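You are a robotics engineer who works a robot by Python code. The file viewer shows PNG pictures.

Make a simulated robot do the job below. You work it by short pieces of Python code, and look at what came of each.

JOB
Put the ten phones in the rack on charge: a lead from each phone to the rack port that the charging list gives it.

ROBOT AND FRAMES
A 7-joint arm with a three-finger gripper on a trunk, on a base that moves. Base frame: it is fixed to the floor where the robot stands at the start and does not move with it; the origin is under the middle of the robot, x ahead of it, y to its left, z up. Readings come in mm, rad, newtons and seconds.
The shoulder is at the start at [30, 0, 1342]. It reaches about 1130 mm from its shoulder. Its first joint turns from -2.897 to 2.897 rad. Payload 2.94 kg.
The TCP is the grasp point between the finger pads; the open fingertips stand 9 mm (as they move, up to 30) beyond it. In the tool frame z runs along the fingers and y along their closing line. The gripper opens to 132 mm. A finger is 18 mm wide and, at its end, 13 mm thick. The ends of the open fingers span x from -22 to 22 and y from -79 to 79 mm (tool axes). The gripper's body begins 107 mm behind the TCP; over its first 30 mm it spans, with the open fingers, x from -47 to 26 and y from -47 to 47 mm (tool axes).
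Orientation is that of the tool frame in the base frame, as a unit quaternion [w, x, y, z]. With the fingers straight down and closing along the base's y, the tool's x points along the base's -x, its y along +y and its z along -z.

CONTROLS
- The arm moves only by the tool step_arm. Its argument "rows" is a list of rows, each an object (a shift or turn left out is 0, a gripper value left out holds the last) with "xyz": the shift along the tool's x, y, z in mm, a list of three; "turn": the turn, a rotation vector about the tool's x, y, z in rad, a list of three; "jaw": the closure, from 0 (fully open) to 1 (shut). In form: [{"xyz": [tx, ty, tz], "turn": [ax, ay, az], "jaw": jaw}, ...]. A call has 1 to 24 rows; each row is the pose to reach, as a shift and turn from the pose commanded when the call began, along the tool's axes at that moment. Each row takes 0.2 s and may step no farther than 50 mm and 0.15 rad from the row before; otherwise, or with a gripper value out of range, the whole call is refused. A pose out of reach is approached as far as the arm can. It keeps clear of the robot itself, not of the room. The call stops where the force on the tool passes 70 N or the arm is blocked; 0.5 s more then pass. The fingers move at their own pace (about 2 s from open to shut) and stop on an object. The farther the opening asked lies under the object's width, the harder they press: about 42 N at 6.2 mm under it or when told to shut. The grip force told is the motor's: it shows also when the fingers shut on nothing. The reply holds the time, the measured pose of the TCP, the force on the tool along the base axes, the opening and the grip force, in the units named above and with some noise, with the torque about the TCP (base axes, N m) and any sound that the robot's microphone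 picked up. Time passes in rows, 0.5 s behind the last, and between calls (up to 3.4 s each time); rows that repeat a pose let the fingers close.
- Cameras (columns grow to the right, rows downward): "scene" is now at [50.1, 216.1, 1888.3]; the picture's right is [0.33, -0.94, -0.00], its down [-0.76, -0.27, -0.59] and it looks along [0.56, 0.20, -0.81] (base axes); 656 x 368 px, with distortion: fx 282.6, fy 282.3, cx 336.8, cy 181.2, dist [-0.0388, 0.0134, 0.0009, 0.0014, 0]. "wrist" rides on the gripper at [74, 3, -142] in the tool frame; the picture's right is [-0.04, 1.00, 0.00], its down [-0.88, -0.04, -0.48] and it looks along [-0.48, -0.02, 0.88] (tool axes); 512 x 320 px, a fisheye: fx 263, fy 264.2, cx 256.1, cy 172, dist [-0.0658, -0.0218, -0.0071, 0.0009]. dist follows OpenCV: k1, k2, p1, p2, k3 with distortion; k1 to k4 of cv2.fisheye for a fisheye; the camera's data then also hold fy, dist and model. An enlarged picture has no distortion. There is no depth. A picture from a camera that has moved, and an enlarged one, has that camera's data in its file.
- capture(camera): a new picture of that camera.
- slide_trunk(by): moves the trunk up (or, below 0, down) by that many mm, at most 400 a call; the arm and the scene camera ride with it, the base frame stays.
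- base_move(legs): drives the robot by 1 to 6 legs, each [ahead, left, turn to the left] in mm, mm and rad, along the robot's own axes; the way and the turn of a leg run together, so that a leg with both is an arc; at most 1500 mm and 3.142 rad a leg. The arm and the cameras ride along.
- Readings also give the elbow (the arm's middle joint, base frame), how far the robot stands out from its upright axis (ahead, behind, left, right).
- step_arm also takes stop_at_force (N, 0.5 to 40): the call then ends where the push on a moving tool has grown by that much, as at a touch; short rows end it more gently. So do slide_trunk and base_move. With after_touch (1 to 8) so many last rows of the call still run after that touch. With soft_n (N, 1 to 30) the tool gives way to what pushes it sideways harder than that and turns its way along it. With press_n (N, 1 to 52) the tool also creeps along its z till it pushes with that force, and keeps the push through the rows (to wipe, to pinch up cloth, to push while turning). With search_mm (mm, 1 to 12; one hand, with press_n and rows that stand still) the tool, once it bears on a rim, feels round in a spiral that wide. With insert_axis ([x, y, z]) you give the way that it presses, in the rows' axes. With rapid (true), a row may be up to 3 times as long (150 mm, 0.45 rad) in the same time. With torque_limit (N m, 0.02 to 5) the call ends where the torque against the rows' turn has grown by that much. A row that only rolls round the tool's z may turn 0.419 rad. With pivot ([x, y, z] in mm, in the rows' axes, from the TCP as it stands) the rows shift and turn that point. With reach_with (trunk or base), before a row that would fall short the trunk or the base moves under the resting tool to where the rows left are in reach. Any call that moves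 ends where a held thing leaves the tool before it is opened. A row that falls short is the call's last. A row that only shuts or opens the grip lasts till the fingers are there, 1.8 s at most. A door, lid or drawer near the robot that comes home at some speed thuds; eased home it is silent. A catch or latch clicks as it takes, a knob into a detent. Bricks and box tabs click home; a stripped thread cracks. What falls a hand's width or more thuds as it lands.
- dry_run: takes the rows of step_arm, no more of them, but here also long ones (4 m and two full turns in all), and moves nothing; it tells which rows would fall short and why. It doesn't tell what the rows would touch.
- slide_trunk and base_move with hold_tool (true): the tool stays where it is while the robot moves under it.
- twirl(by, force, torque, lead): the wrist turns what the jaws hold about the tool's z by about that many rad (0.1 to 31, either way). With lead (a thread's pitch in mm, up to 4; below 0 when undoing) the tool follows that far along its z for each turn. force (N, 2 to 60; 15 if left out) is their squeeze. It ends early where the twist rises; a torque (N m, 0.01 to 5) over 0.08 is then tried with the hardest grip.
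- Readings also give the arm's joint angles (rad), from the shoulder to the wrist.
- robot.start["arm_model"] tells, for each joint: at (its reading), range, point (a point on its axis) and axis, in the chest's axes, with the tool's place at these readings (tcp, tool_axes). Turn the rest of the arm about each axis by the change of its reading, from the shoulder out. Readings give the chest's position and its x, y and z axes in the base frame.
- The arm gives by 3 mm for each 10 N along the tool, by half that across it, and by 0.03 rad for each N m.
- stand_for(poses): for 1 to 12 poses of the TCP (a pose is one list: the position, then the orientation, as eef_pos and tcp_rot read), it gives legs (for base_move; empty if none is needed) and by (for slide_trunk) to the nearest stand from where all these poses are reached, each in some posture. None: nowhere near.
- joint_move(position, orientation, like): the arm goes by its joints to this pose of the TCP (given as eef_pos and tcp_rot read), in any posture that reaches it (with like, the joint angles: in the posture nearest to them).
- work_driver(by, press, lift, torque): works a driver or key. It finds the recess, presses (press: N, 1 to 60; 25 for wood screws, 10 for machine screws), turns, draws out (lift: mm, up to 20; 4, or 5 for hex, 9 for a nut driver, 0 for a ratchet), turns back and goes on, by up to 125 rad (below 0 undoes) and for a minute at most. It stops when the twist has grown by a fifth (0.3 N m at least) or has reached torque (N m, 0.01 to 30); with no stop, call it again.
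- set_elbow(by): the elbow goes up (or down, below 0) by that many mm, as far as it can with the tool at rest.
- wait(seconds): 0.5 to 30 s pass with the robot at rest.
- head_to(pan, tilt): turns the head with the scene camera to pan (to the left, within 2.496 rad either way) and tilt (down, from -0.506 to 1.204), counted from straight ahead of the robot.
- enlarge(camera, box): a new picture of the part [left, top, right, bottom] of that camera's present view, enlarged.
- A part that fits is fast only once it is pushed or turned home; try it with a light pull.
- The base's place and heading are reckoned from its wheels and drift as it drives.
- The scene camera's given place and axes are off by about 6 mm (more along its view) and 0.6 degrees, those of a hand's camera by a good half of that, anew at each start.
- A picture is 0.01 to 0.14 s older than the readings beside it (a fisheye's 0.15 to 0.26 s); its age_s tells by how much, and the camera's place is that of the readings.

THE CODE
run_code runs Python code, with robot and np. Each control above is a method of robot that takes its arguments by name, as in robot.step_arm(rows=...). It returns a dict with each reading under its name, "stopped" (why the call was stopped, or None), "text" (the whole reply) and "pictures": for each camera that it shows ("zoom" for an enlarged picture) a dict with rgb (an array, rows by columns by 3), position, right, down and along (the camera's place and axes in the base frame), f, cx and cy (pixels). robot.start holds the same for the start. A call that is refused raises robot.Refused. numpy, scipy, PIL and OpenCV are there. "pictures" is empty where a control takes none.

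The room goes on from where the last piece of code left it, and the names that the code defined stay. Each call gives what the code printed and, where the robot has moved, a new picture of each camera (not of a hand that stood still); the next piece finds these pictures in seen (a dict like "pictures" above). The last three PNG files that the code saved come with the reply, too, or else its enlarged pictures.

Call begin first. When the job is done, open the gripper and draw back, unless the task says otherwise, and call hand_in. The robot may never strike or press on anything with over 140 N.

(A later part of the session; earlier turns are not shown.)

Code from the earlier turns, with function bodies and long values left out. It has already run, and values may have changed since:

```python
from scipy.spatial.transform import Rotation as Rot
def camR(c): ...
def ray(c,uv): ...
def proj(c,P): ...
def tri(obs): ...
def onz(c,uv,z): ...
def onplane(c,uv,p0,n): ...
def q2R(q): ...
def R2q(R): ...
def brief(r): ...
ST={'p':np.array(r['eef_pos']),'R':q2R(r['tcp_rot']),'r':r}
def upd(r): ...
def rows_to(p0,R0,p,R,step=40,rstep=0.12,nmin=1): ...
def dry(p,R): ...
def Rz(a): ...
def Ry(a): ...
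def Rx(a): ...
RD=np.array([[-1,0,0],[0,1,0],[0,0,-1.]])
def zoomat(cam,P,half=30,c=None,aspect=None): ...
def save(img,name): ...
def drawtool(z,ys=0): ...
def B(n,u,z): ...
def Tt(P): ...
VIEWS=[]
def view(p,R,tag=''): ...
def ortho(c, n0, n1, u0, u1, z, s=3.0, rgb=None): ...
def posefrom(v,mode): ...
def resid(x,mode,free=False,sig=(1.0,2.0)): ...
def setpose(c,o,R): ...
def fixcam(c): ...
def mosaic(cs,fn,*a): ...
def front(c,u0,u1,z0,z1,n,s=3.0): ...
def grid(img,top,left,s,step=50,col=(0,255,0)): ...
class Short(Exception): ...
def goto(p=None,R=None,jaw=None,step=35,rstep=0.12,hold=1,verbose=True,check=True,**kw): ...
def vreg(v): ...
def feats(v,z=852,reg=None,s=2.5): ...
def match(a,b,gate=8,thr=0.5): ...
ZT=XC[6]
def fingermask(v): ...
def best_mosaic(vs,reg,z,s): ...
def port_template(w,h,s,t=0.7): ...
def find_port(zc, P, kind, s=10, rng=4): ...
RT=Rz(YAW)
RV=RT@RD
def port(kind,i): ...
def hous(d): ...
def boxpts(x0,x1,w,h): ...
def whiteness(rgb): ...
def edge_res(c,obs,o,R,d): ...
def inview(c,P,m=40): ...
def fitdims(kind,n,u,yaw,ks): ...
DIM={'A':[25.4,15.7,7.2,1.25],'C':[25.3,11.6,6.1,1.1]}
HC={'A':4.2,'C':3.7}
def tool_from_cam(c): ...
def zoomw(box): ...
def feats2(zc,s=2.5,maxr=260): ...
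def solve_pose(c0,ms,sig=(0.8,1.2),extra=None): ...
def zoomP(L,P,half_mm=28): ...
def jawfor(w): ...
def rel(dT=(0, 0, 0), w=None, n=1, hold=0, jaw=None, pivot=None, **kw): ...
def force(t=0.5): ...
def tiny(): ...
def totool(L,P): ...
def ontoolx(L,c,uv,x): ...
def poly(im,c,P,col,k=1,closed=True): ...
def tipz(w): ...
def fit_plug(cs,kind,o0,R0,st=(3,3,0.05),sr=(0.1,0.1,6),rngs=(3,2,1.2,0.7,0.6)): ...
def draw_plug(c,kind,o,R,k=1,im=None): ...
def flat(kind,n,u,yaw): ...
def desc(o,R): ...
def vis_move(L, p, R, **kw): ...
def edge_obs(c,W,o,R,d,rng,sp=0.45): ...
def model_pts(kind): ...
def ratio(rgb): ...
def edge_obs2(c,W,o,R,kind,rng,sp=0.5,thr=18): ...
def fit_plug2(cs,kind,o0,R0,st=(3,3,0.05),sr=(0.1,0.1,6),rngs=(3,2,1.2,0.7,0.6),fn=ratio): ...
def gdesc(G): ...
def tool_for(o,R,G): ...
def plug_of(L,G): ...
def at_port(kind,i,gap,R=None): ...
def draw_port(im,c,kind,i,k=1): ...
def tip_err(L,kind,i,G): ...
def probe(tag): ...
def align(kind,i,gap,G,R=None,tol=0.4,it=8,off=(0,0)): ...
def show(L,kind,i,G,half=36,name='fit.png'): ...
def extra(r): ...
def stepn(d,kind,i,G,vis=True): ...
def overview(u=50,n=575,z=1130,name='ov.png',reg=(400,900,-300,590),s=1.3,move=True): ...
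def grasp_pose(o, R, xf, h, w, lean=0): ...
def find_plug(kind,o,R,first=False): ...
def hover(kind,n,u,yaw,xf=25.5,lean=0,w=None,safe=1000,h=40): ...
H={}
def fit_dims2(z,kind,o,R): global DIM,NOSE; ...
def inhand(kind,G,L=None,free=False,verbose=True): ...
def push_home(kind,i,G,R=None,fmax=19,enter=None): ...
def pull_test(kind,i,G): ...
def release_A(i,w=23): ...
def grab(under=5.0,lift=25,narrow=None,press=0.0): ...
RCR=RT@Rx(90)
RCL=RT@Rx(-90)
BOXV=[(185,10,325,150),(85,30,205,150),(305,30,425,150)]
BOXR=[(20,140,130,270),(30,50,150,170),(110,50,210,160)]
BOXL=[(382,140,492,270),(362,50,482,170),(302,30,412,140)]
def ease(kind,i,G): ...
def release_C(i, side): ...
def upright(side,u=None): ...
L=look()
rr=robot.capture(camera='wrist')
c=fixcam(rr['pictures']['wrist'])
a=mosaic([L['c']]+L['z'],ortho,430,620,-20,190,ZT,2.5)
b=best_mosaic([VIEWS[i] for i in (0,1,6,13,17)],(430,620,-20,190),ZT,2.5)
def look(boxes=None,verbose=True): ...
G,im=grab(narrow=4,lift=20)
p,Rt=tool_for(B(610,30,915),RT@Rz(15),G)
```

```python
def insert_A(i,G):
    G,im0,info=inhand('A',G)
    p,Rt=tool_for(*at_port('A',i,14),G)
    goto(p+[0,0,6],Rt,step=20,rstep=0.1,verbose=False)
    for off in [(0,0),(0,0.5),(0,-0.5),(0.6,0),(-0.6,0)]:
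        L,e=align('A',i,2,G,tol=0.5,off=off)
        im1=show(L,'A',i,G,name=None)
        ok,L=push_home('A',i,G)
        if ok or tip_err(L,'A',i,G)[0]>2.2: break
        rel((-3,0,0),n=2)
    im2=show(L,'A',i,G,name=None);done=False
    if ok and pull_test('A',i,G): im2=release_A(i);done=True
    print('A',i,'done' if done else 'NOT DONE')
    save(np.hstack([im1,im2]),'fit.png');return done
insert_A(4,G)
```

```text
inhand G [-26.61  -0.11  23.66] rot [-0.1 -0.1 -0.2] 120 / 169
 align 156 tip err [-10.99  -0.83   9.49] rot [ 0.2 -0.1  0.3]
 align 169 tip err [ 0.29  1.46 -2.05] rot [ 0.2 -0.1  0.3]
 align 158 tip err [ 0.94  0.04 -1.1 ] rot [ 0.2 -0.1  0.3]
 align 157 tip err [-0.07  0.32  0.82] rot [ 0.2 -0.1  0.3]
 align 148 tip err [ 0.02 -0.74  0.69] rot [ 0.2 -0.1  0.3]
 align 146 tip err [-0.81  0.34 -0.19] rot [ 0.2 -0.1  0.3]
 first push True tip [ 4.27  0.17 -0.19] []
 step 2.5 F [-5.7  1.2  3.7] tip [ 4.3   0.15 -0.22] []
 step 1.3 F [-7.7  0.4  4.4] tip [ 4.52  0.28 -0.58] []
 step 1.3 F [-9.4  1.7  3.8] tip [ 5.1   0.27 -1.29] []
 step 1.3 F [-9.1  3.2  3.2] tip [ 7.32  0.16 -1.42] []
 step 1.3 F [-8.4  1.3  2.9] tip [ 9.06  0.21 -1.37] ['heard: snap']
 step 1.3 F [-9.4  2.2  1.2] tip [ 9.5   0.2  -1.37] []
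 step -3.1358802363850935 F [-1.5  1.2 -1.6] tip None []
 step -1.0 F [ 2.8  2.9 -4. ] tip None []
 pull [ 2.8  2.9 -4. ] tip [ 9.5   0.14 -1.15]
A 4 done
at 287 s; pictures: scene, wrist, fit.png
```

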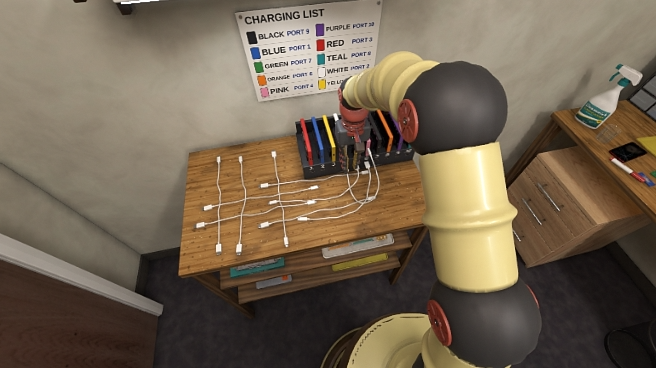

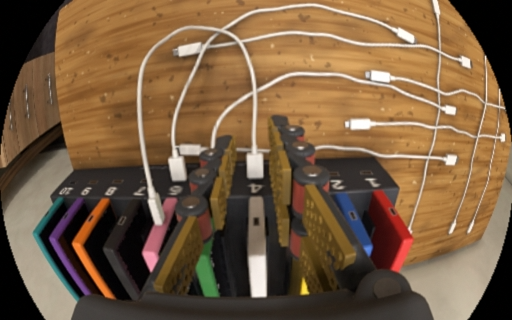

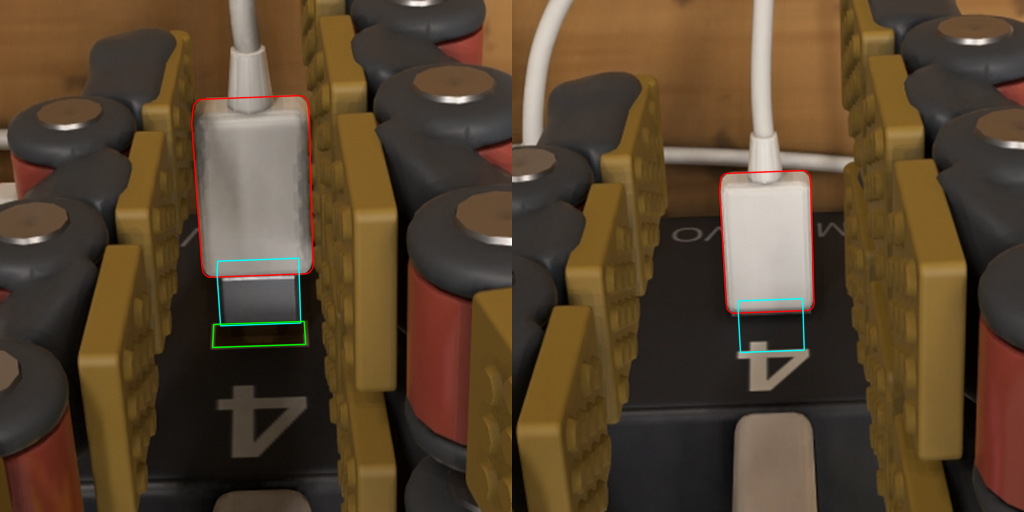

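```python
goto(B(600,20,1040),RV,verbose=False)
goto(B(540,300,1020),RT@Rz(90)@RD,verbose=False)
im=hover('A',470.5,386,176,h=16,safe=1000)
print(ST['r']['joint angles'])
save(im,'fit.png')
```

```text
plug pos [471.82 385.59 855.28] yaw 173.7 pitch -0.0 roll 0.0 153 / 177 loc 49
[-0.935, 0.431, 0.457, 1.513, -0.002, 0.737, -2.37]
at 297 s; pictures: scene, wrist, fit.png
```

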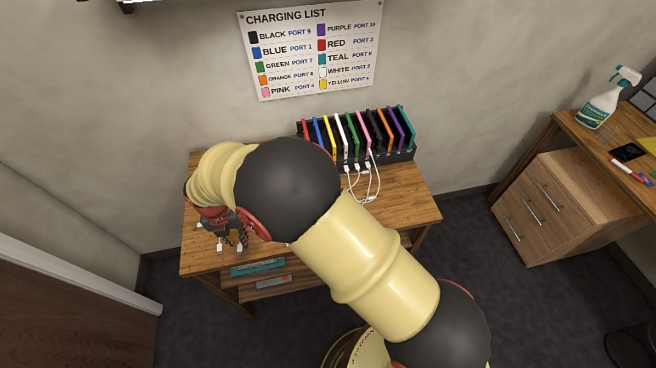

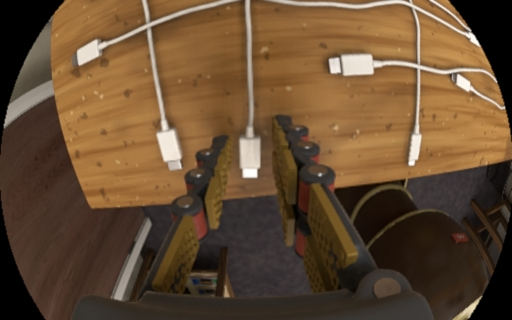

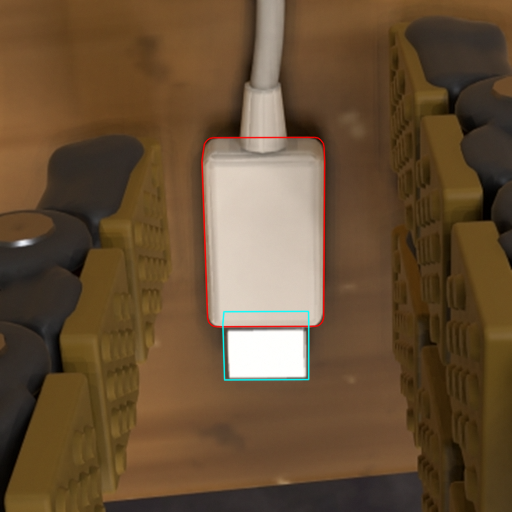

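```python
G,im=grab(narrow=4,lift=20);save(im,'fit.png')
goto(B(560,385,1010),step=20)
r=upd(robot.slide_trunk(by=130));brief(r)
r=upd(robot.head_to(pan=0.55,tilt=0.95))
```

```text
plug pos [471.77 385.53 855.27] yaw 173.7 pitch -0.0 roll 0.0 144 / 173 loc 44
 closed w 16.0 gf 24.2 F [-0.08, 0.1, 0.04] tips over table 0.32 G [-25.44  -0.19  23.89] rot [-0.1  0.5 -0.4] 124 / 175
 lifted w 16.0 gf 25.0 []
 inhand G [-25.44  -0.07  23.9 ] rot [-0.1  0.4 -0.3] 120 / 174
goto err [ 0.6 -0.4  0.1] rot [ 0.   0.1 -0. ] F [-0.7 -0.3  0. ] w 16.0 gf 25.4 stop None
t 308.1 p [ 453.7  506.1 1139.6] q [ 0.001  0.998  0.064 -0.004] F [0.3, 0.5, -0.2] T [-0.02, -0.01, 0.0] w 16.0 gf 24.9 stop None
at 310 s; pictures: scene, wrist, fit.png
```

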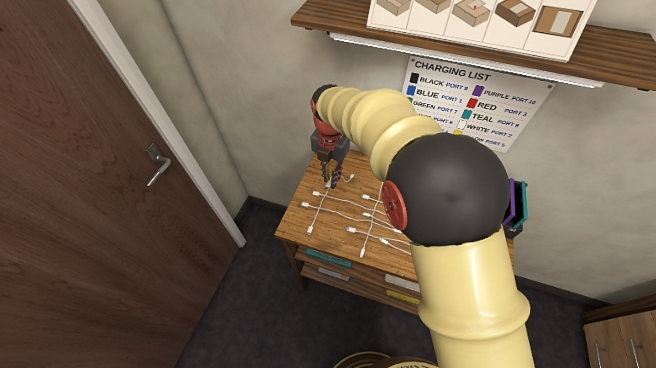

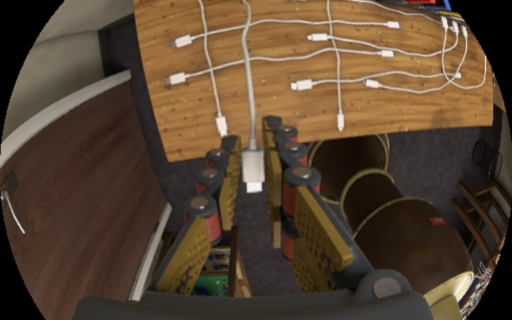

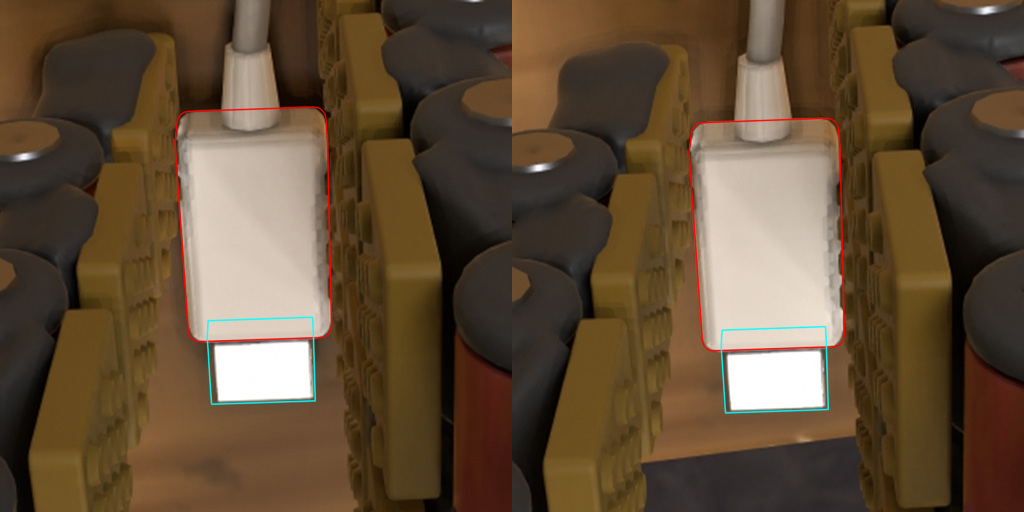

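```python
r=upd(robot.slide_trunk(by=125));brief(r)
goto(B(520,250,1265),RT@Rz(60)@RD,step=20,rstep=0.1)
goto(B(500,100,1265),RT@Rz(-60)@RD,step=20,rstep=0.1)
r=upd(robot.head_to(pan=0.25,tilt=0.95))
robot.wait(seconds=2)
zs=zoomat('scene',B(500,130,1050),half=60);save(zs['rgb'],'fit.png');print(ST['r']['joint angles'])
```

```text
t 311.9 p [ 453.6  505.2 1264.8] q [ 0.001  0.998  0.064 -0.004] F [-0.5, -0.6, 0.1] T [0.03, -0.04, 0.01] w 16.0 gf 25.3 stop None
goto err [ 0.6 -0.8  1. ] rot [ 0.1  0.  -0.3] F [-0.4 -0.5 -0.9] w 16.0 gf 25.5 stop None
goto err [-0. -1.  1.] rot [ 0.1 -0.2  0.1] F [ 0.5 -0.1 -0.5] w 16.0 gf 25.3 stop None
[-0.461, 0.024, 0.456, 1.843, 0.0, 0.812, 1.265]
at 325 s; pictures: scene, wrist, fit.png
```

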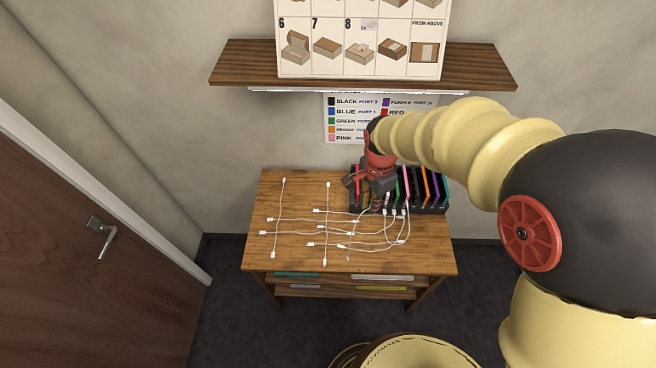

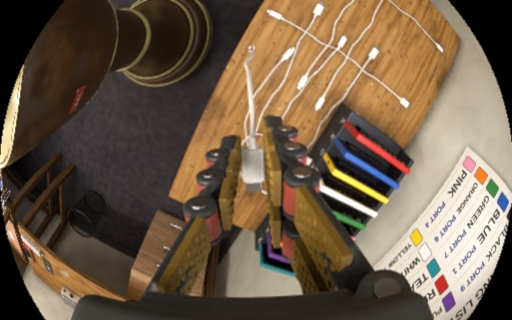

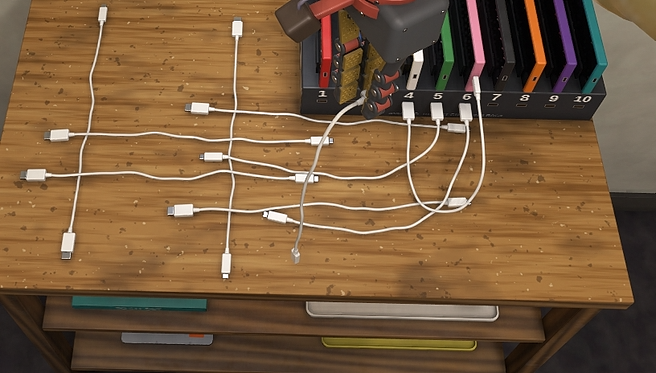

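```python
cw=fixcam(robot.capture(camera='wrist')['pictures']['wrist'])
P,e=tri([(cw,(251,48)),(zs,(296,256))]);print(Tt(P),e,Tt(ST['p']))
print(ST['R'].T@(P-ST['p']))
```

```text
[467.002 155.171 916.497] [4.13, 4.13] [ 500.191   99.37  1266.2  ]
[ 65.292  -1.484 349.631]
at 325 s; pictures: none, as the robot has not moved
```

```python
R90=RT@Rz(-90)@RD
goto(B(490,85,1266),R90,step=15,rstep=0.08);robot.wait(seconds=2)
goto(B(490,80,1215),R90,step=10,verbose=False)
goto(B(490,20,1165),R90,step=12,verbose=False)
goto(B(490,-60,1100),R90,step=15,verbose=False)
goto(B(500,-130,1020),R90,step=15,verbose=False)
r=upd(robot.slide_trunk(by=-255,hold_tool=True));print(r['text'])
r=upd(robot.head_to(pan=0.15,tilt=0.98))
zs=zoomat('scene',B(560,50,860),half=60);save(zs['rgb'],'fit.png')
```

```text
goto err [-0.2  2.4 -1.9] rot [-0.2  0.1 -0.2] F [ 0.2  0.6 -0.1] w 16.0 gf 25.0 stop None
time: 344.2
eef_pos: [513.9, -9.8, 1020.3]
tcp_rot: [0.001, 0.618, 0.786, 0.001]
contact_force: [0.3, -0.1, 0.1]
wrist_torque: [-0.01, -0.02, -0.01]
gripper_width: 16.0
gripper_force: 25.3
joint angles: [0.023, 0.124, 0.667, 1.763, 0.003, 0.583, 1.311]
elbow: [247.5, -4.1, 1612.7]
out of reach, approached as far as the arm can: row 1
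trunk travel left (down, up): [-325.0, 215.0]
robot x, y, heading: [-1.2, -0.1, 0.003]
stands out: [568.0, 270.0, 294.0, 270.0]
chest position: [4.8, 1.3, 1261.4]
chest axes: [[1.0, 0.0, -0.004], [0.0, 1.0, -0.0009], [0.004, 0.0009, 1.0]]
head pan, tilt: [0.251, 0.949]
at 345 s; pictures: scene, wrist, fit.png
```

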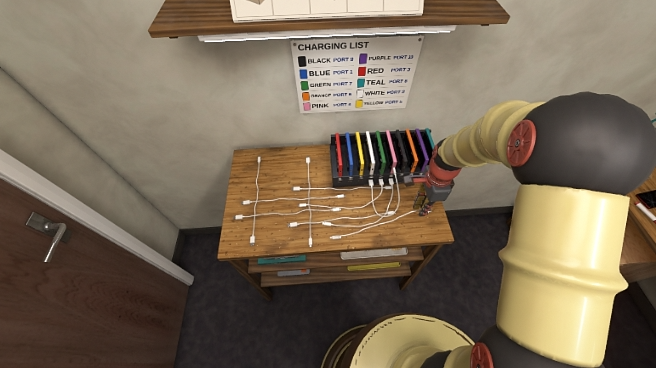

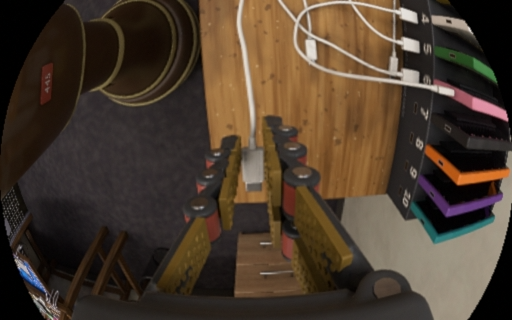

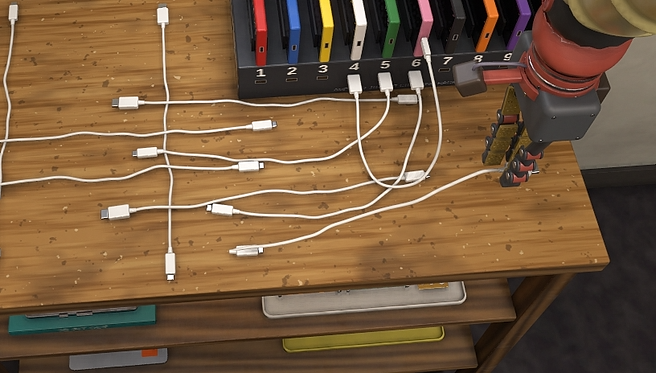

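```python
r=upd(robot.slide_trunk(by=-75))
goto(B(560,-145,945),RT@Rz(-45)@RD,step=15,rstep=0.08)
goto(B(620,-138,935),RV,step=15,rstep=0.08)
r=upd(robot.slide_trunk(by=-65,hold_tool=True));print(r['chest position'],extra(r))
G,im,info=inhand('A',G);save(im,'fit.png')
```

```text
goto err [ 0.3  0.3 -0.9] rot [ 0.2 -0.1 -0.3] F [-0.7 -1.1 -1. ] w 16.0 gf 25.7 stop None
goto err [ 0.  -0.8 -1.8] rot [-0.3  0.3  0.1] F [ 0.7  0.  -1.4] w 16.0 gf 25.4 stop None
[5.8, -0.2, 1123.2] []
 inhand G [-25.31  -0.41  23.97] rot [-0.   0.5 -1.1] 116 / 174
at 354 s; pictures: scene, wrist, fit.png
```

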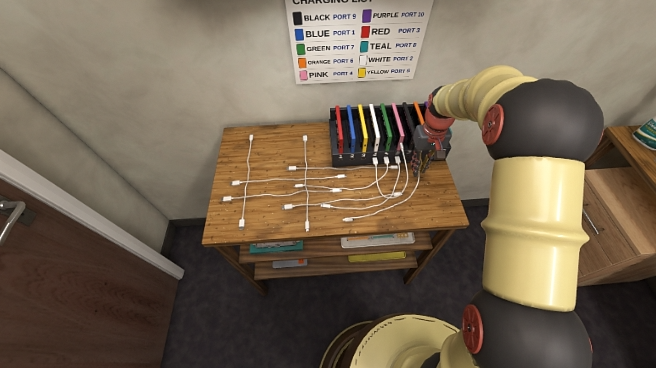

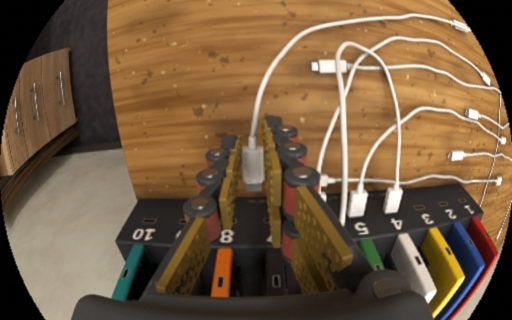

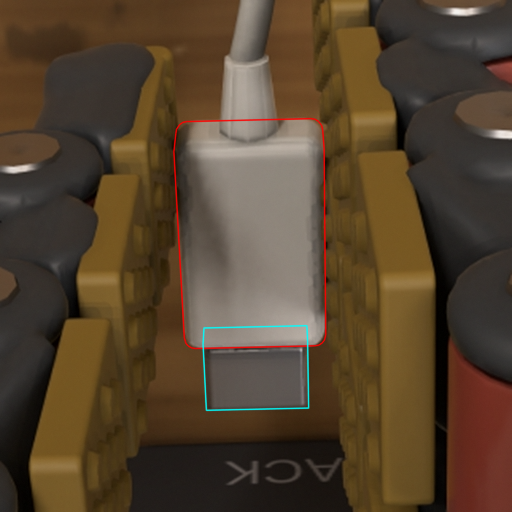

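```python
insert_A(7,G)
im=overview(u=20,z=1120)
```

```text
inhand G [-25.33  -0.41  24.01] rot [-0.   0.5 -1. ] 111 / 174
 align 161 tip err [-11.42  -2.27   5.18] rot [-0.1 -0.  -0.1]
 align 175 tip err [-1.05 -0.21 -0.08] rot [-0.1  0.  -0.1]
 first push True tip [4.23 0.13 0.06] []
 step 2.5 F [-7.9 -0.1  1.4] tip [4.33 0.15 0.02] []
 step 1.3 F [-9.  -0.8  1.7] tip [4.69 0.18 0.  ] []
 step 1.3 F [-10.2  -0.3   3.2] tip [ 5.42  0.24 -0.2 ] []
 step 1.3 F [-8.5 -1.6  1.6] tip [ 8.17  0.36 -0.28] ['heard: snap']
 step 1.3 F [-8.2 -1.8  0.9] tip [ 9.15  0.4  -0.22] []
 step 1.3 F [-11.4  -0.9   1.5] tip [ 9.33  0.38 -0.26] []
 step -3.7936150944243674 F [-3.9 -1.2  1.6] tip None []
 step -1.0 F [-1.7 -0.1  0. ] tip None []
 step -1.0 F [ 4.4  0.3 -3.5] tip None []
 pull [ 4.4  0.3 -3.5] tip [ 9.33  0.38 -0.14]
A 7 done
at 374 s; pictures: scene, wrist, fit.png, ov.png
```

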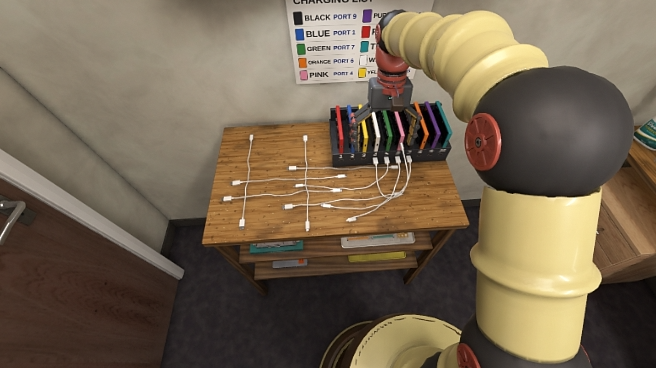

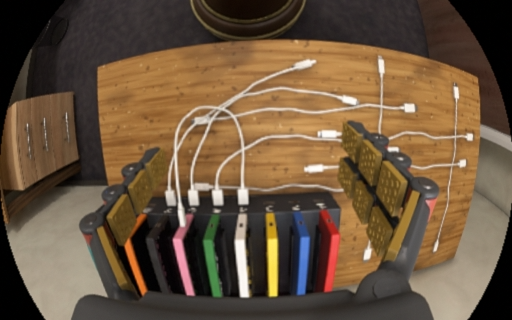

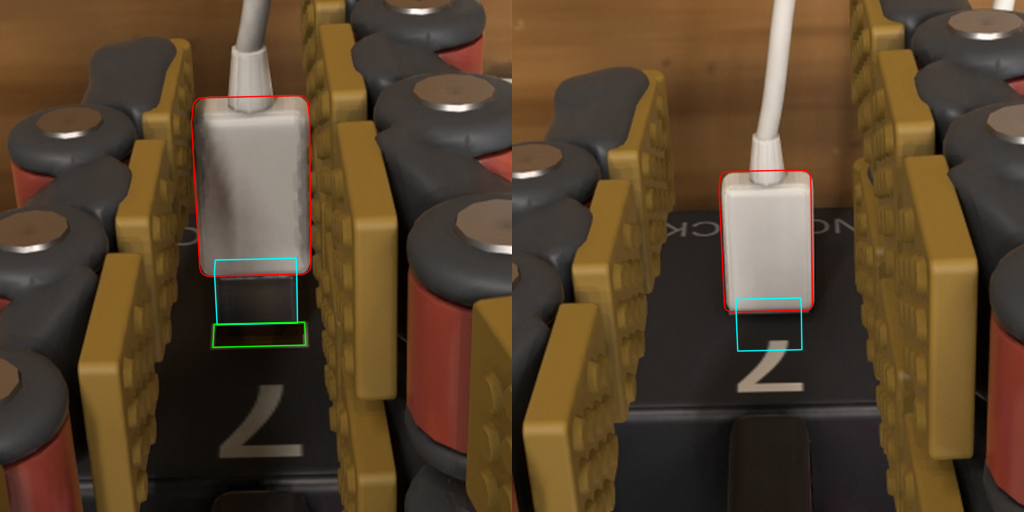

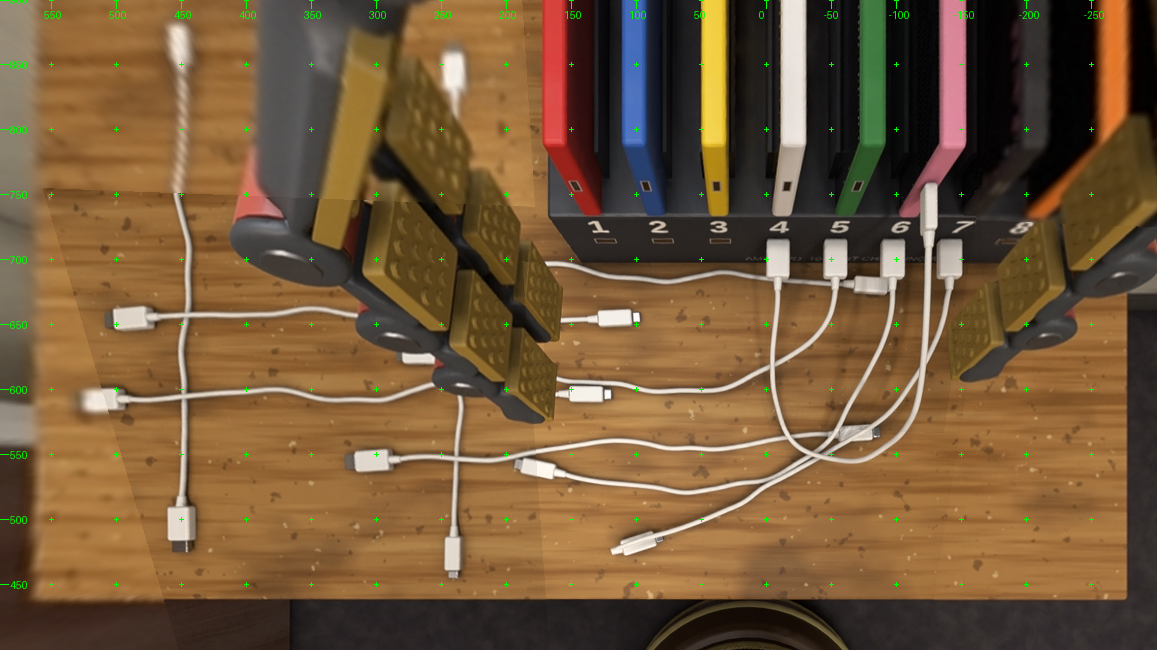

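```python
def flat(kind,n,u,yaw,edge=False):
    if edge: return B(n,u,ZT+6.4),RT@Rz(yaw)@Rx(90)
    return B(n,u,ZT+HC[kind]),RT@Rz(yaw)
def find_plug(kind,o,R,first=False):
    L=look(verbose=False);z=zoomP(L,o-R[:,0]*10,34 if first else 28)
    edge=abs(R[2,1])>0.7
    sw=(lambda a:(a[0],a[2],a[1])) if edge else (lambda a:a)
    if first:
        best=None;side=np.cross([0,0,1],R[:,0]);yawR=lambda a:Rz(a)@R
        for dx,dy,da in [(0,0,0)]+[(a,b,0) for a in(0,-4,4) for b in(0,-4,4) if a or b]+[(0,0,12),(0,0,-12)]:
            a=fit_plug2([z],kind,o+R[:,0]*dx+side*dy,yawR(da),st=sw((5,5,0.05)),sr=sw((0.1,0.1,10)),rngs=(3.5,2,1,0.6))
            if best is None or a[2]['good']>best[2]['good']: best=a
            if a[2]['good']>0.75*a[2]['n'] and a[2]['good']>100: break
        o,R,info=best
    else: o,R,info=fit_plug2([z],kind,o,R,st=sw((3,3,0.05)),sr=sw((0.1,0.1,6)),rngs=(1.5,1,0.6))
    print(' plug',desc(o,R),info['good'],'/',info['n'],'loc',L['n'])
    return L,z,o,R,info
def hover(kind,n,u,yaw,xf=25.5,lean=0,w=None,safe=1040,h=16,edge=False):
    w=w or (DIM[kind][2] if edge else DIM[kind][1])+12;o,R=flat(kind,n,u,yaw,edge);p,Rg=grasp_pose(o,R,xf,h+(6 if edge else 0),w,lean)
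    if np.linalg.norm((ST['p']-p)[:2])>25:
        if ST['p'][2]<safe-15: goto([ST['p'][0],ST['p'][1],safe],verbose=False)
        goto([p[0],p[1],safe],Rg,jaw=jawfor(w),verbose=False)
    goto(p,Rg,jaw=jawfor(w),hold=2,verbose=False)
    L,z,o,R,info=find_plug(kind,o,R,True)
    H.update(kind=kind,o=o,R=R,xf=xf,lean=lean,w=w,L=L,z=z,info=info,edge=edge)
    return draw_plug(z,kind,o,R)
im=hover('C',479,110,107,edge=True,w=22)
save(np.hstack([im,H['z']['rgb']]),'fit.png')
```

```text
plug pos [478.09 106.67 857.48] yaw 106.7 pitch -0.0 roll 90.0 54 / 59 loc 119
at 380 s; pictures: scene, wrist, fit.png
```

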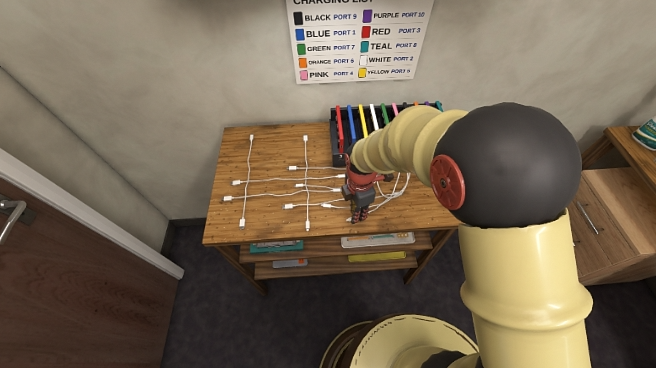

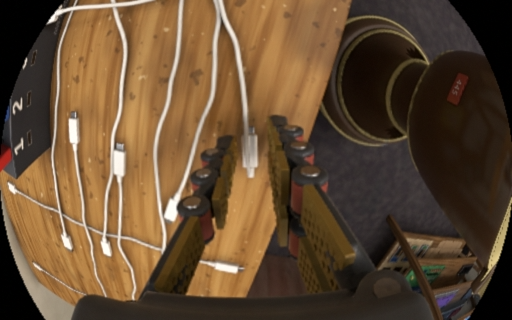

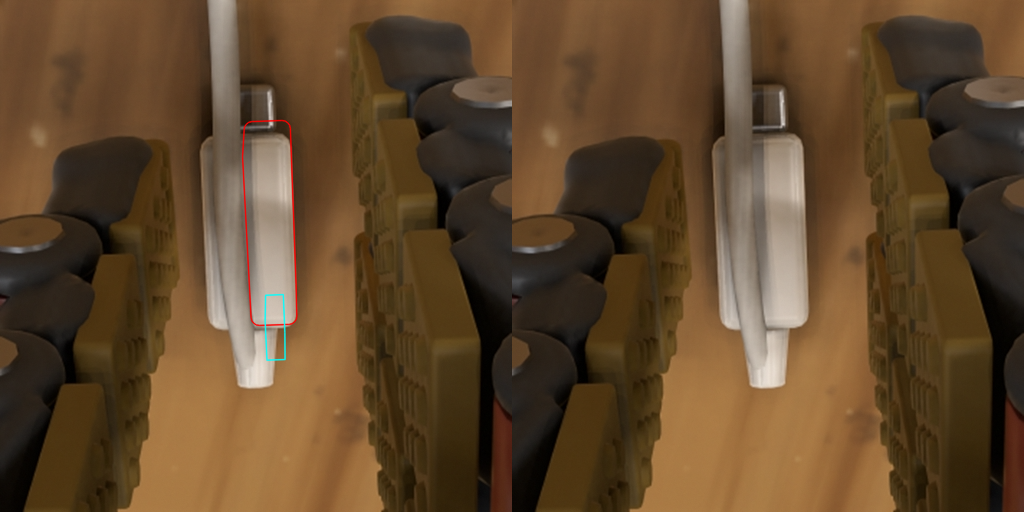

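```python
goto(Tt(ST['p'])@RT.T+[0,0,70],verbose=False)
goto(B(485,100,990),RV,verbose=False)
o,R=flat('C',487.5,84,-73);p,Rg=grasp_pose(o,R,27.5,60,24,9);goto(p,Rg,verbose=False)
im=hover('C',487.5,84,-73,xf=27.5,lean=9,h=16)
save(np.hstack([im,H['z']['rgb']]),'fit.png')
```

```text
plug pos [487.47  85.72 854.79] yaw -72.9 pitch 0.0 roll -0.0 83 / 96 loc 88
at 389 s; pictures: scene, wrist, fit.png
```

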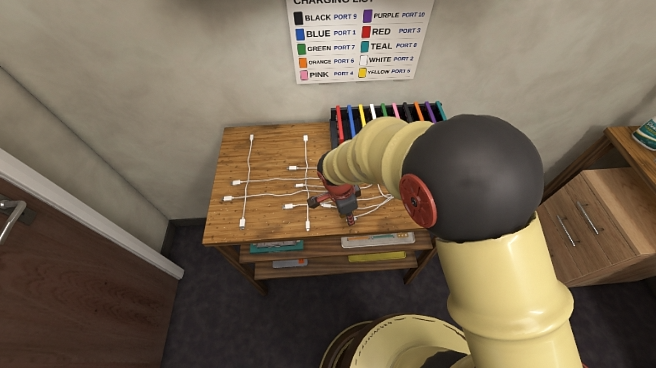

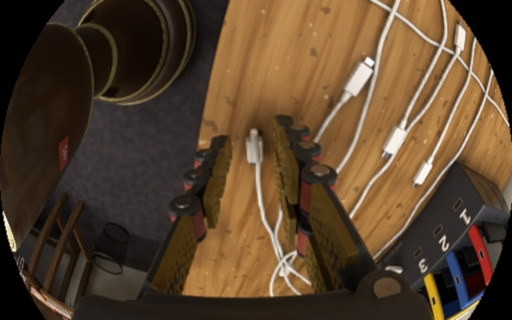

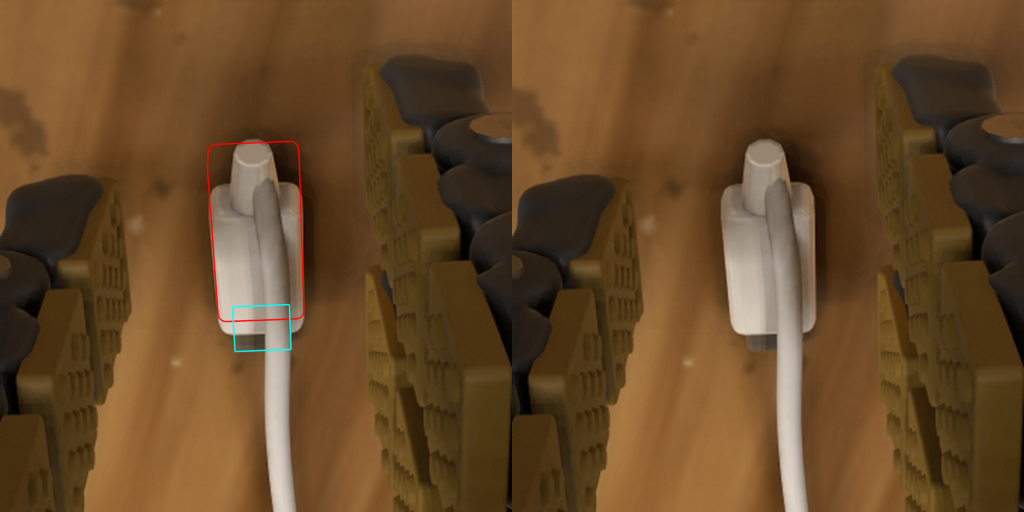

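```python
zA=H['z'];o,R=H['o'],H['R']
goto(ST['p']+[0,0,25],verbose=False)
goto(B(500,100,925),RT@Rz(-10)@RD,jaw=jawfor(60),hold=3,verbose=False)
L=look();zB=zoomP(L,o-R[:,0]*10,30)
best=None
for th in (10,17,24,31):
    for dx in (0,2,4):
        R1=R@Ry(th);o1=o+R[:,0]*dx;o1[2]=ZT+0.2+max(3.5*np.cos(np.radians(th)),6*np.sin(np.radians(th))+1.25)
        a=fit_plug2([zA,zB],'C',o1,R1,st=(4,3,3),sr=(5,10,5),rngs=(2.5,1.5,1,0.6))
        if best is None or a[2]['good']>best[2]['good']: best=a
o,R,info=best;print(desc(o,R),info)
save(np.hstack([draw_plug(zA,'C',o,R),draw_plug(zB,'C',o,R)]),'fit.png')
```

```text
loc 105 / 110 corr [ 0.5 -0.6 -0.2 -0.3  0.4  0.6] tcp [500.65  96.59 925.77] reading-vis [ 0.3  1.5 -0.1]
pos [487.9   84.54 854.89] yaw -73.1 pitch 18.3 roll 1.5 {'n': 245, 'good': 223, 'x': array([-2.41,  0.12, -2.46,  1.61, -5.74, -0.17])}
at 393 s; pictures: scene, wrist, fit.png
```

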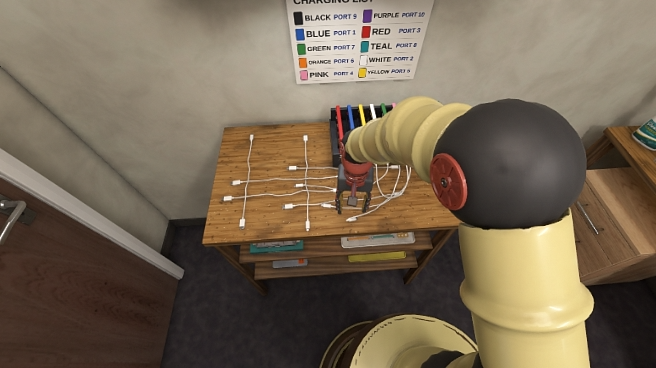

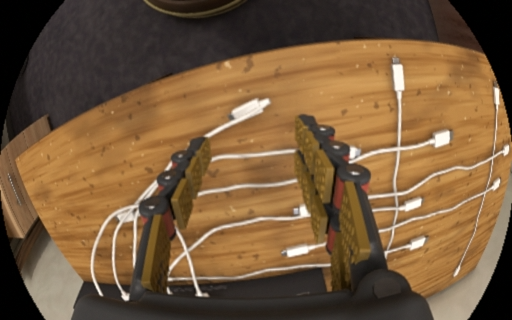

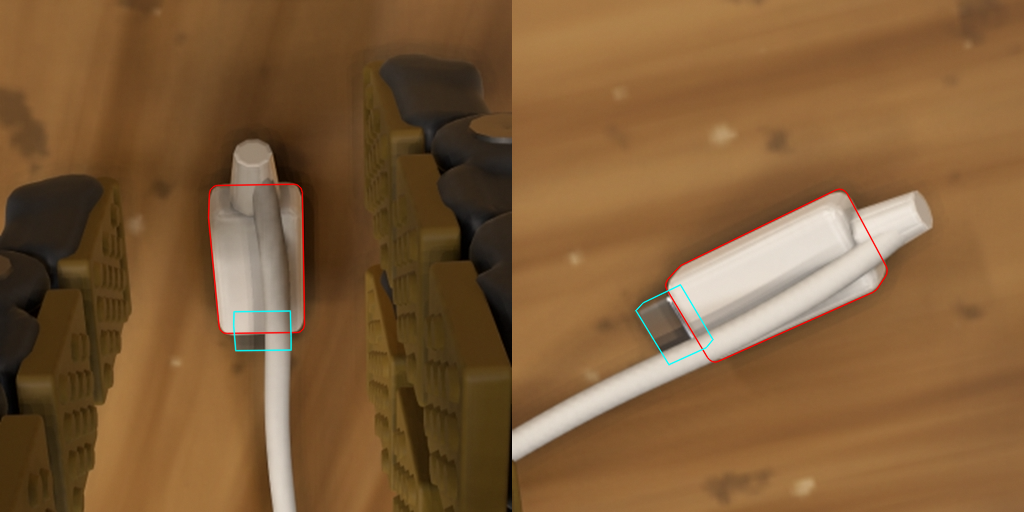

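```python
p,Rg=grasp_pose(o,R,26,45,24,0);goto(p,Rg,jaw=jawfor(24),hold=3,verbose=False)
p,Rg=grasp_pose(o,R,26,18,24,0);goto(p,Rg,hold=2,verbose=False)
L,z,o,R,info=find_plug('C',o,R)
H.update(kind='C',o=o,R=R,xf=26,lean=0,w=24,L=L,z=z,info=info)
G,im=grab(narrow=4,lift=20);save(im,'fit.png')
G2,im2,info=inhand('C',G,free=True)
```

```text
plug pos [487.97  84.46 854.86] yaw -73.3 pitch 18.3 roll 1.5 116 / 125 loc 97
 plug pos [487.83  84.44 854.86] yaw -73.5 pitch 18.3 roll 1.4 112 / 123 loc 95
 plug pos [487.82  84.5  854.87] yaw -73.5 pitch 18.3 roll 1.4 110 / 121 loc 81
 plug pos [487.85  84.53 854.87] yaw -73.5 pitch 18.3 roll 1.4 110 / 121 loc 81
 closed w 11.9 gf 23.8 F [-0.19, 0.17, 0.66] tips over table 0.2 G [-25.38  -0.33  23.65] rot [ 1.1 18.9 -0.8] 72 / 114
 lifted w 11.9 gf 23.6 []
 inhand G [-25.48  -0.32  23.71] rot [ 1.  18.9 -1. ] 77 / 111
 inhand G [-26.03  -0.35  24.66] rot [ 1.1 18.3 -1. ] 82 / 113
at 405 s; pictures: scene, wrist, fit.png
```

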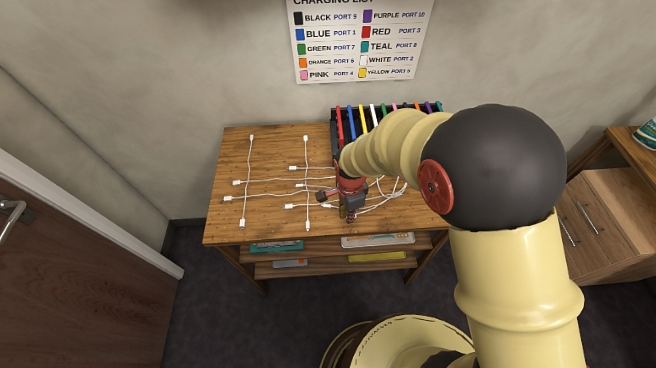

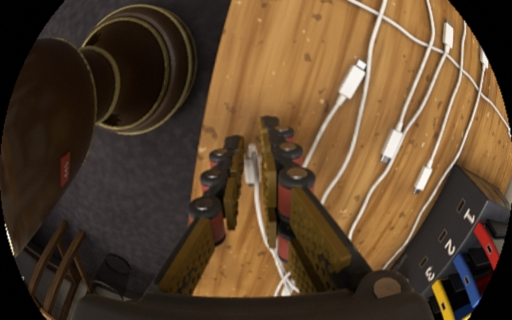

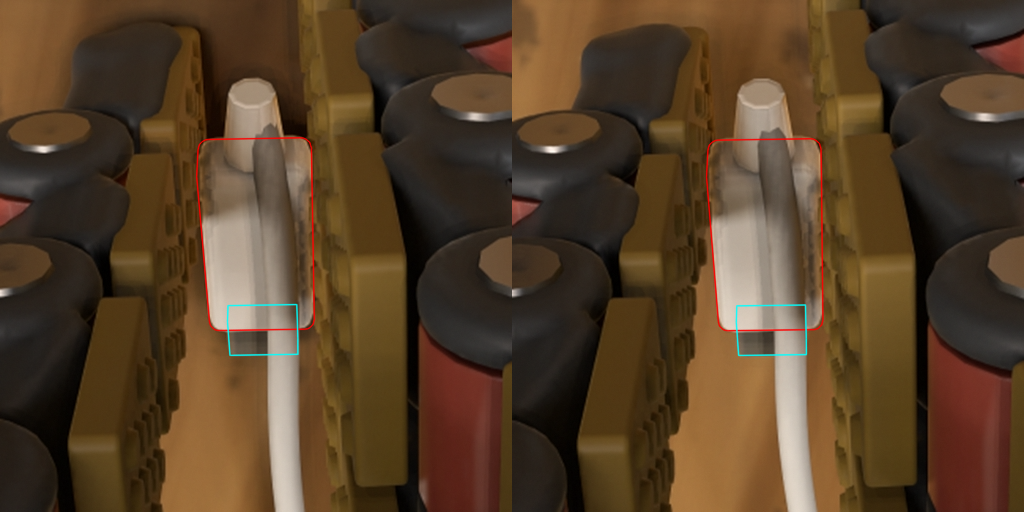

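```python
G=(np.array([-25.5,-0.32,23.75]),RD@Rot.from_rotvec(np.radians([0.7,18.6,-0.9])).as_matrix())
goto(B(505,70,960),RT@Rz(-50)@RD,step=15,rstep=0.1)
goto(B(530,30,1000),RV,step=15,rstep=0.1)
G1,im1,info=inhand('C',G)
p,Rt=tool_for(*at_port('C',5,75,RCL),G);print(Tt(p),dry(p+[0,0,25],Rt))
goto(p+B(0,15,25),Rt,step=20,rstep=0.1);print(ST['r']['joint angles'],ST['r']['elbow'])
save(im1,'fit.png')
```

```text
goto err [ 1.6 -0.8 -0.2] rot [0.3 0.1 0. ] F [-0.3 -0.   0.3] w 11.9 gf 23.5 stop None
goto err [-1.5 -0.2 -0.3] rot [ 0.   0.3 -0.3] F [-0.6 -1.  -0.5] w 11.9 gf 24.1 stop None
 inhand G [-25.72  -0.55  23.97] rot [ 0.6 19.1 -1.4] 69 / 120
[586.229 -32.632 963.899] every row is in reach
goto err [ 1.7  1.  -1.4] rot [-0.1 -0.2  0.4] F [-0.3 -1.1 -0.2] w 11.9 gf 23.9 stop None
[-0.717, 0.466, 0.785, 1.491, -1.438, 1.639, 1.168] [273.2, 214.8, 1353.6]
at 413 s; pictures: scene, wrist, fit.png
```

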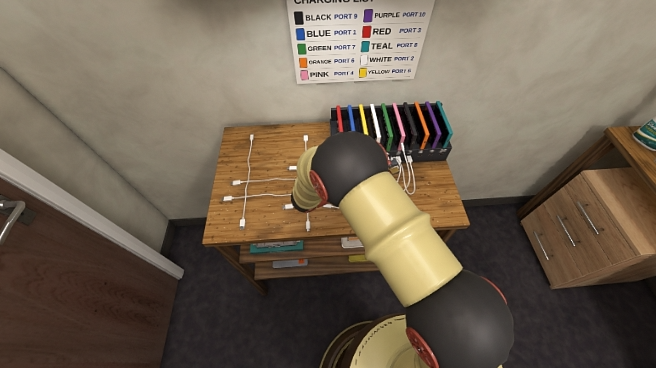

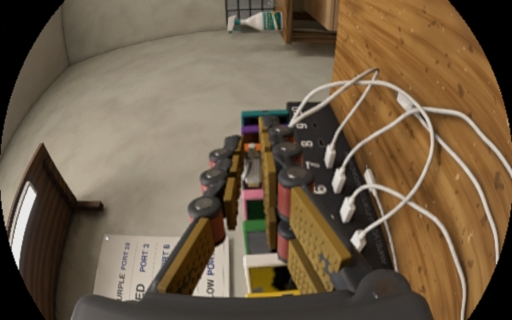

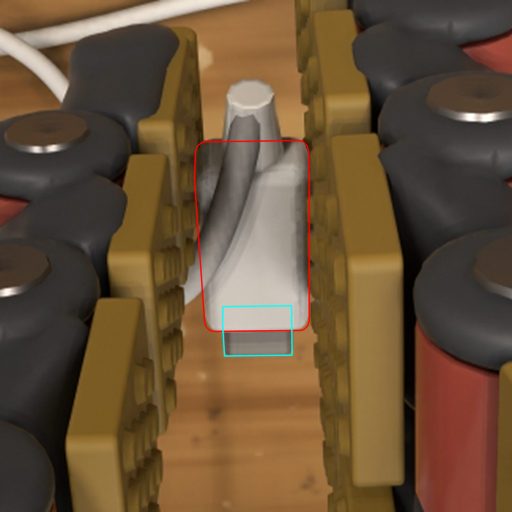

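```python
p,Rt=tool_for(*at_port('C',5,25,RCL),G);goto(p+B(0,8,0),Rt,step=12)
L=look();print(tip_err(L,'C',5,G))
o,R=plug_of(L,G);z=zoomP(L,o+R[:,0]*8,40);im=draw_plug(z,'C',o,R)
for i in (4,5): draw_port(im,z,'C',i)
Q,sc,oo=find_port(z,port('C',5),'C');print(Q-port('C',5) if Q is not None else None,sc)
z2=zoomw((220,40,460,280))
save(np.hstack([im,z2['rgb']]),'fit.png')
```

```text
goto err [-1.1 -0.9  1.4] rot [-0.1 -0.2 -0. ] F [0.1 0.3 0.5] w 11.9 gf 23.7 stop None
loc 91 / 102 corr [ 0.7 -0.4 -1.6 -0.8  0.6 -2. ] tcp [636.29 -29.08 966.34] reading-vis [-1.2  3.5 -1. ]
[-24.968   3.487   2.586]
[ 0.    0.3  -0.15] 0.9685254693031311
at 415 s; pictures: scene, wrist, fit.png
```

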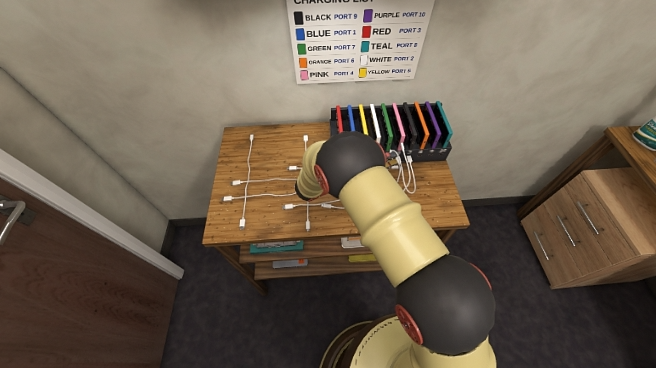

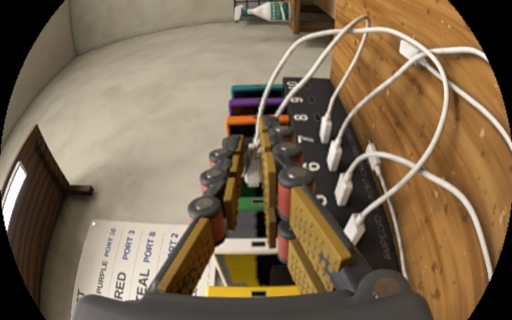

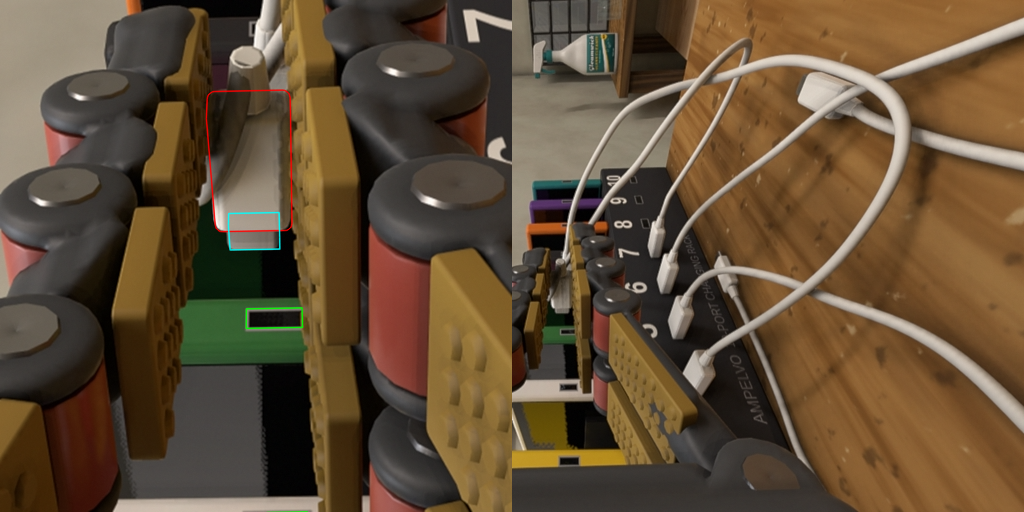

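```python
def insert_C(i,G,side,release=True):
    Rp=RCR if side<0 else RCL;done=False;entered=False
    L,e=align('C',i,2,G,Rp,tol=0.4,off=(0.25*side,0))
    im1=show(L,'C',i,G,half=26,name=None)
    r=rel((7,0,0),n=7,stop_at_force=4.5);snap='snap' in r['text']
    for off in [(0.3,0),(1.0,0),(-0.5,0),(1.7,0),(-1.2,0),None]:
        L=look(verbose=False);e=tip_err(L,'C',i,G);print(' push',bool(r['stopped']),'tip',e.round(2))
        if e[0]>2.3: entered=True;break
        if off is None: break
        rel((-0.3,off[0]*side-e[1],off[1]-e[2]),n=2,hold=2)
        r=rel((4.5,0,0),n=6,stop_at_force=4.5);snap|='snap' in r['text']
    if entered:
        for k in range(10):
            F,e,r=stepn(2 if k==0 else 1.2,'C',i,G);snap|='snap' in r['text']
            if (snap and F[0]<-9 and e[0]>6.2) or F[0]<-16 or e[0]>8.8: break
        done=bool(snap and e[0]>6.0)
    im2=show(ST['L'],'C',i,G,half=26,name=None);ims=[im1,im2]
    if done and release:
        ease('C',i,G);ims.append(release_C(i,side))
    print('C',i,'done' if done else 'NOT DONE');save(np.hstack(ims),'fit.png');return done
ok=insert_C(5,G,1)
```

```text
align 90 tip err [-22.98   3.24   2.59] rot [-0.1 -0.2 -0.1]
 align 55 tip err [ 0.68  0.91 -0.51] rot [-0.1 -0.2 -0. ]
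 align 80 tip err [-0.82  0.05  0.17] rot [-0.1 -0.2  0.1]
 push True tip [1.29 0.33 0.55]
 push True tip [ 2.06  0.27 -0.12]
 push True tip [ 2.41  0.11 -0.35]
 step 2 F [-3.9  0.7 -0.1] tip [ 2.48 -0.04 -0.39] []
 step 1.2 F [-6.3  1.   0.1] tip [ 2.85 -0.07 -0.4 ] []
 step 1.2 F [-8.5  1.4  0. ] tip [ 3.74 -0.1  -0.44] []
 step 1.2 F [-5.5 -0.1  0.2] tip [ 6.66  0.03 -0.6 ] ['heard: snap']
 step 1.2 F [-6.7  0.5  0.3] tip [ 6.67 -0.05 -0.58] []
 step 1.2 F [-9.3  0.1  1. ] tip [ 6.73 -0.05 -0.6 ] []
 step -2.9408712500938727 F [-3.3 -0.1  0.4] tip None []
 step -0.9140852161047163 F [ 0.7  0.3 -0.5] tip None []
C 5 done
at 434 s; pictures: scene, wrist, fit.png
```

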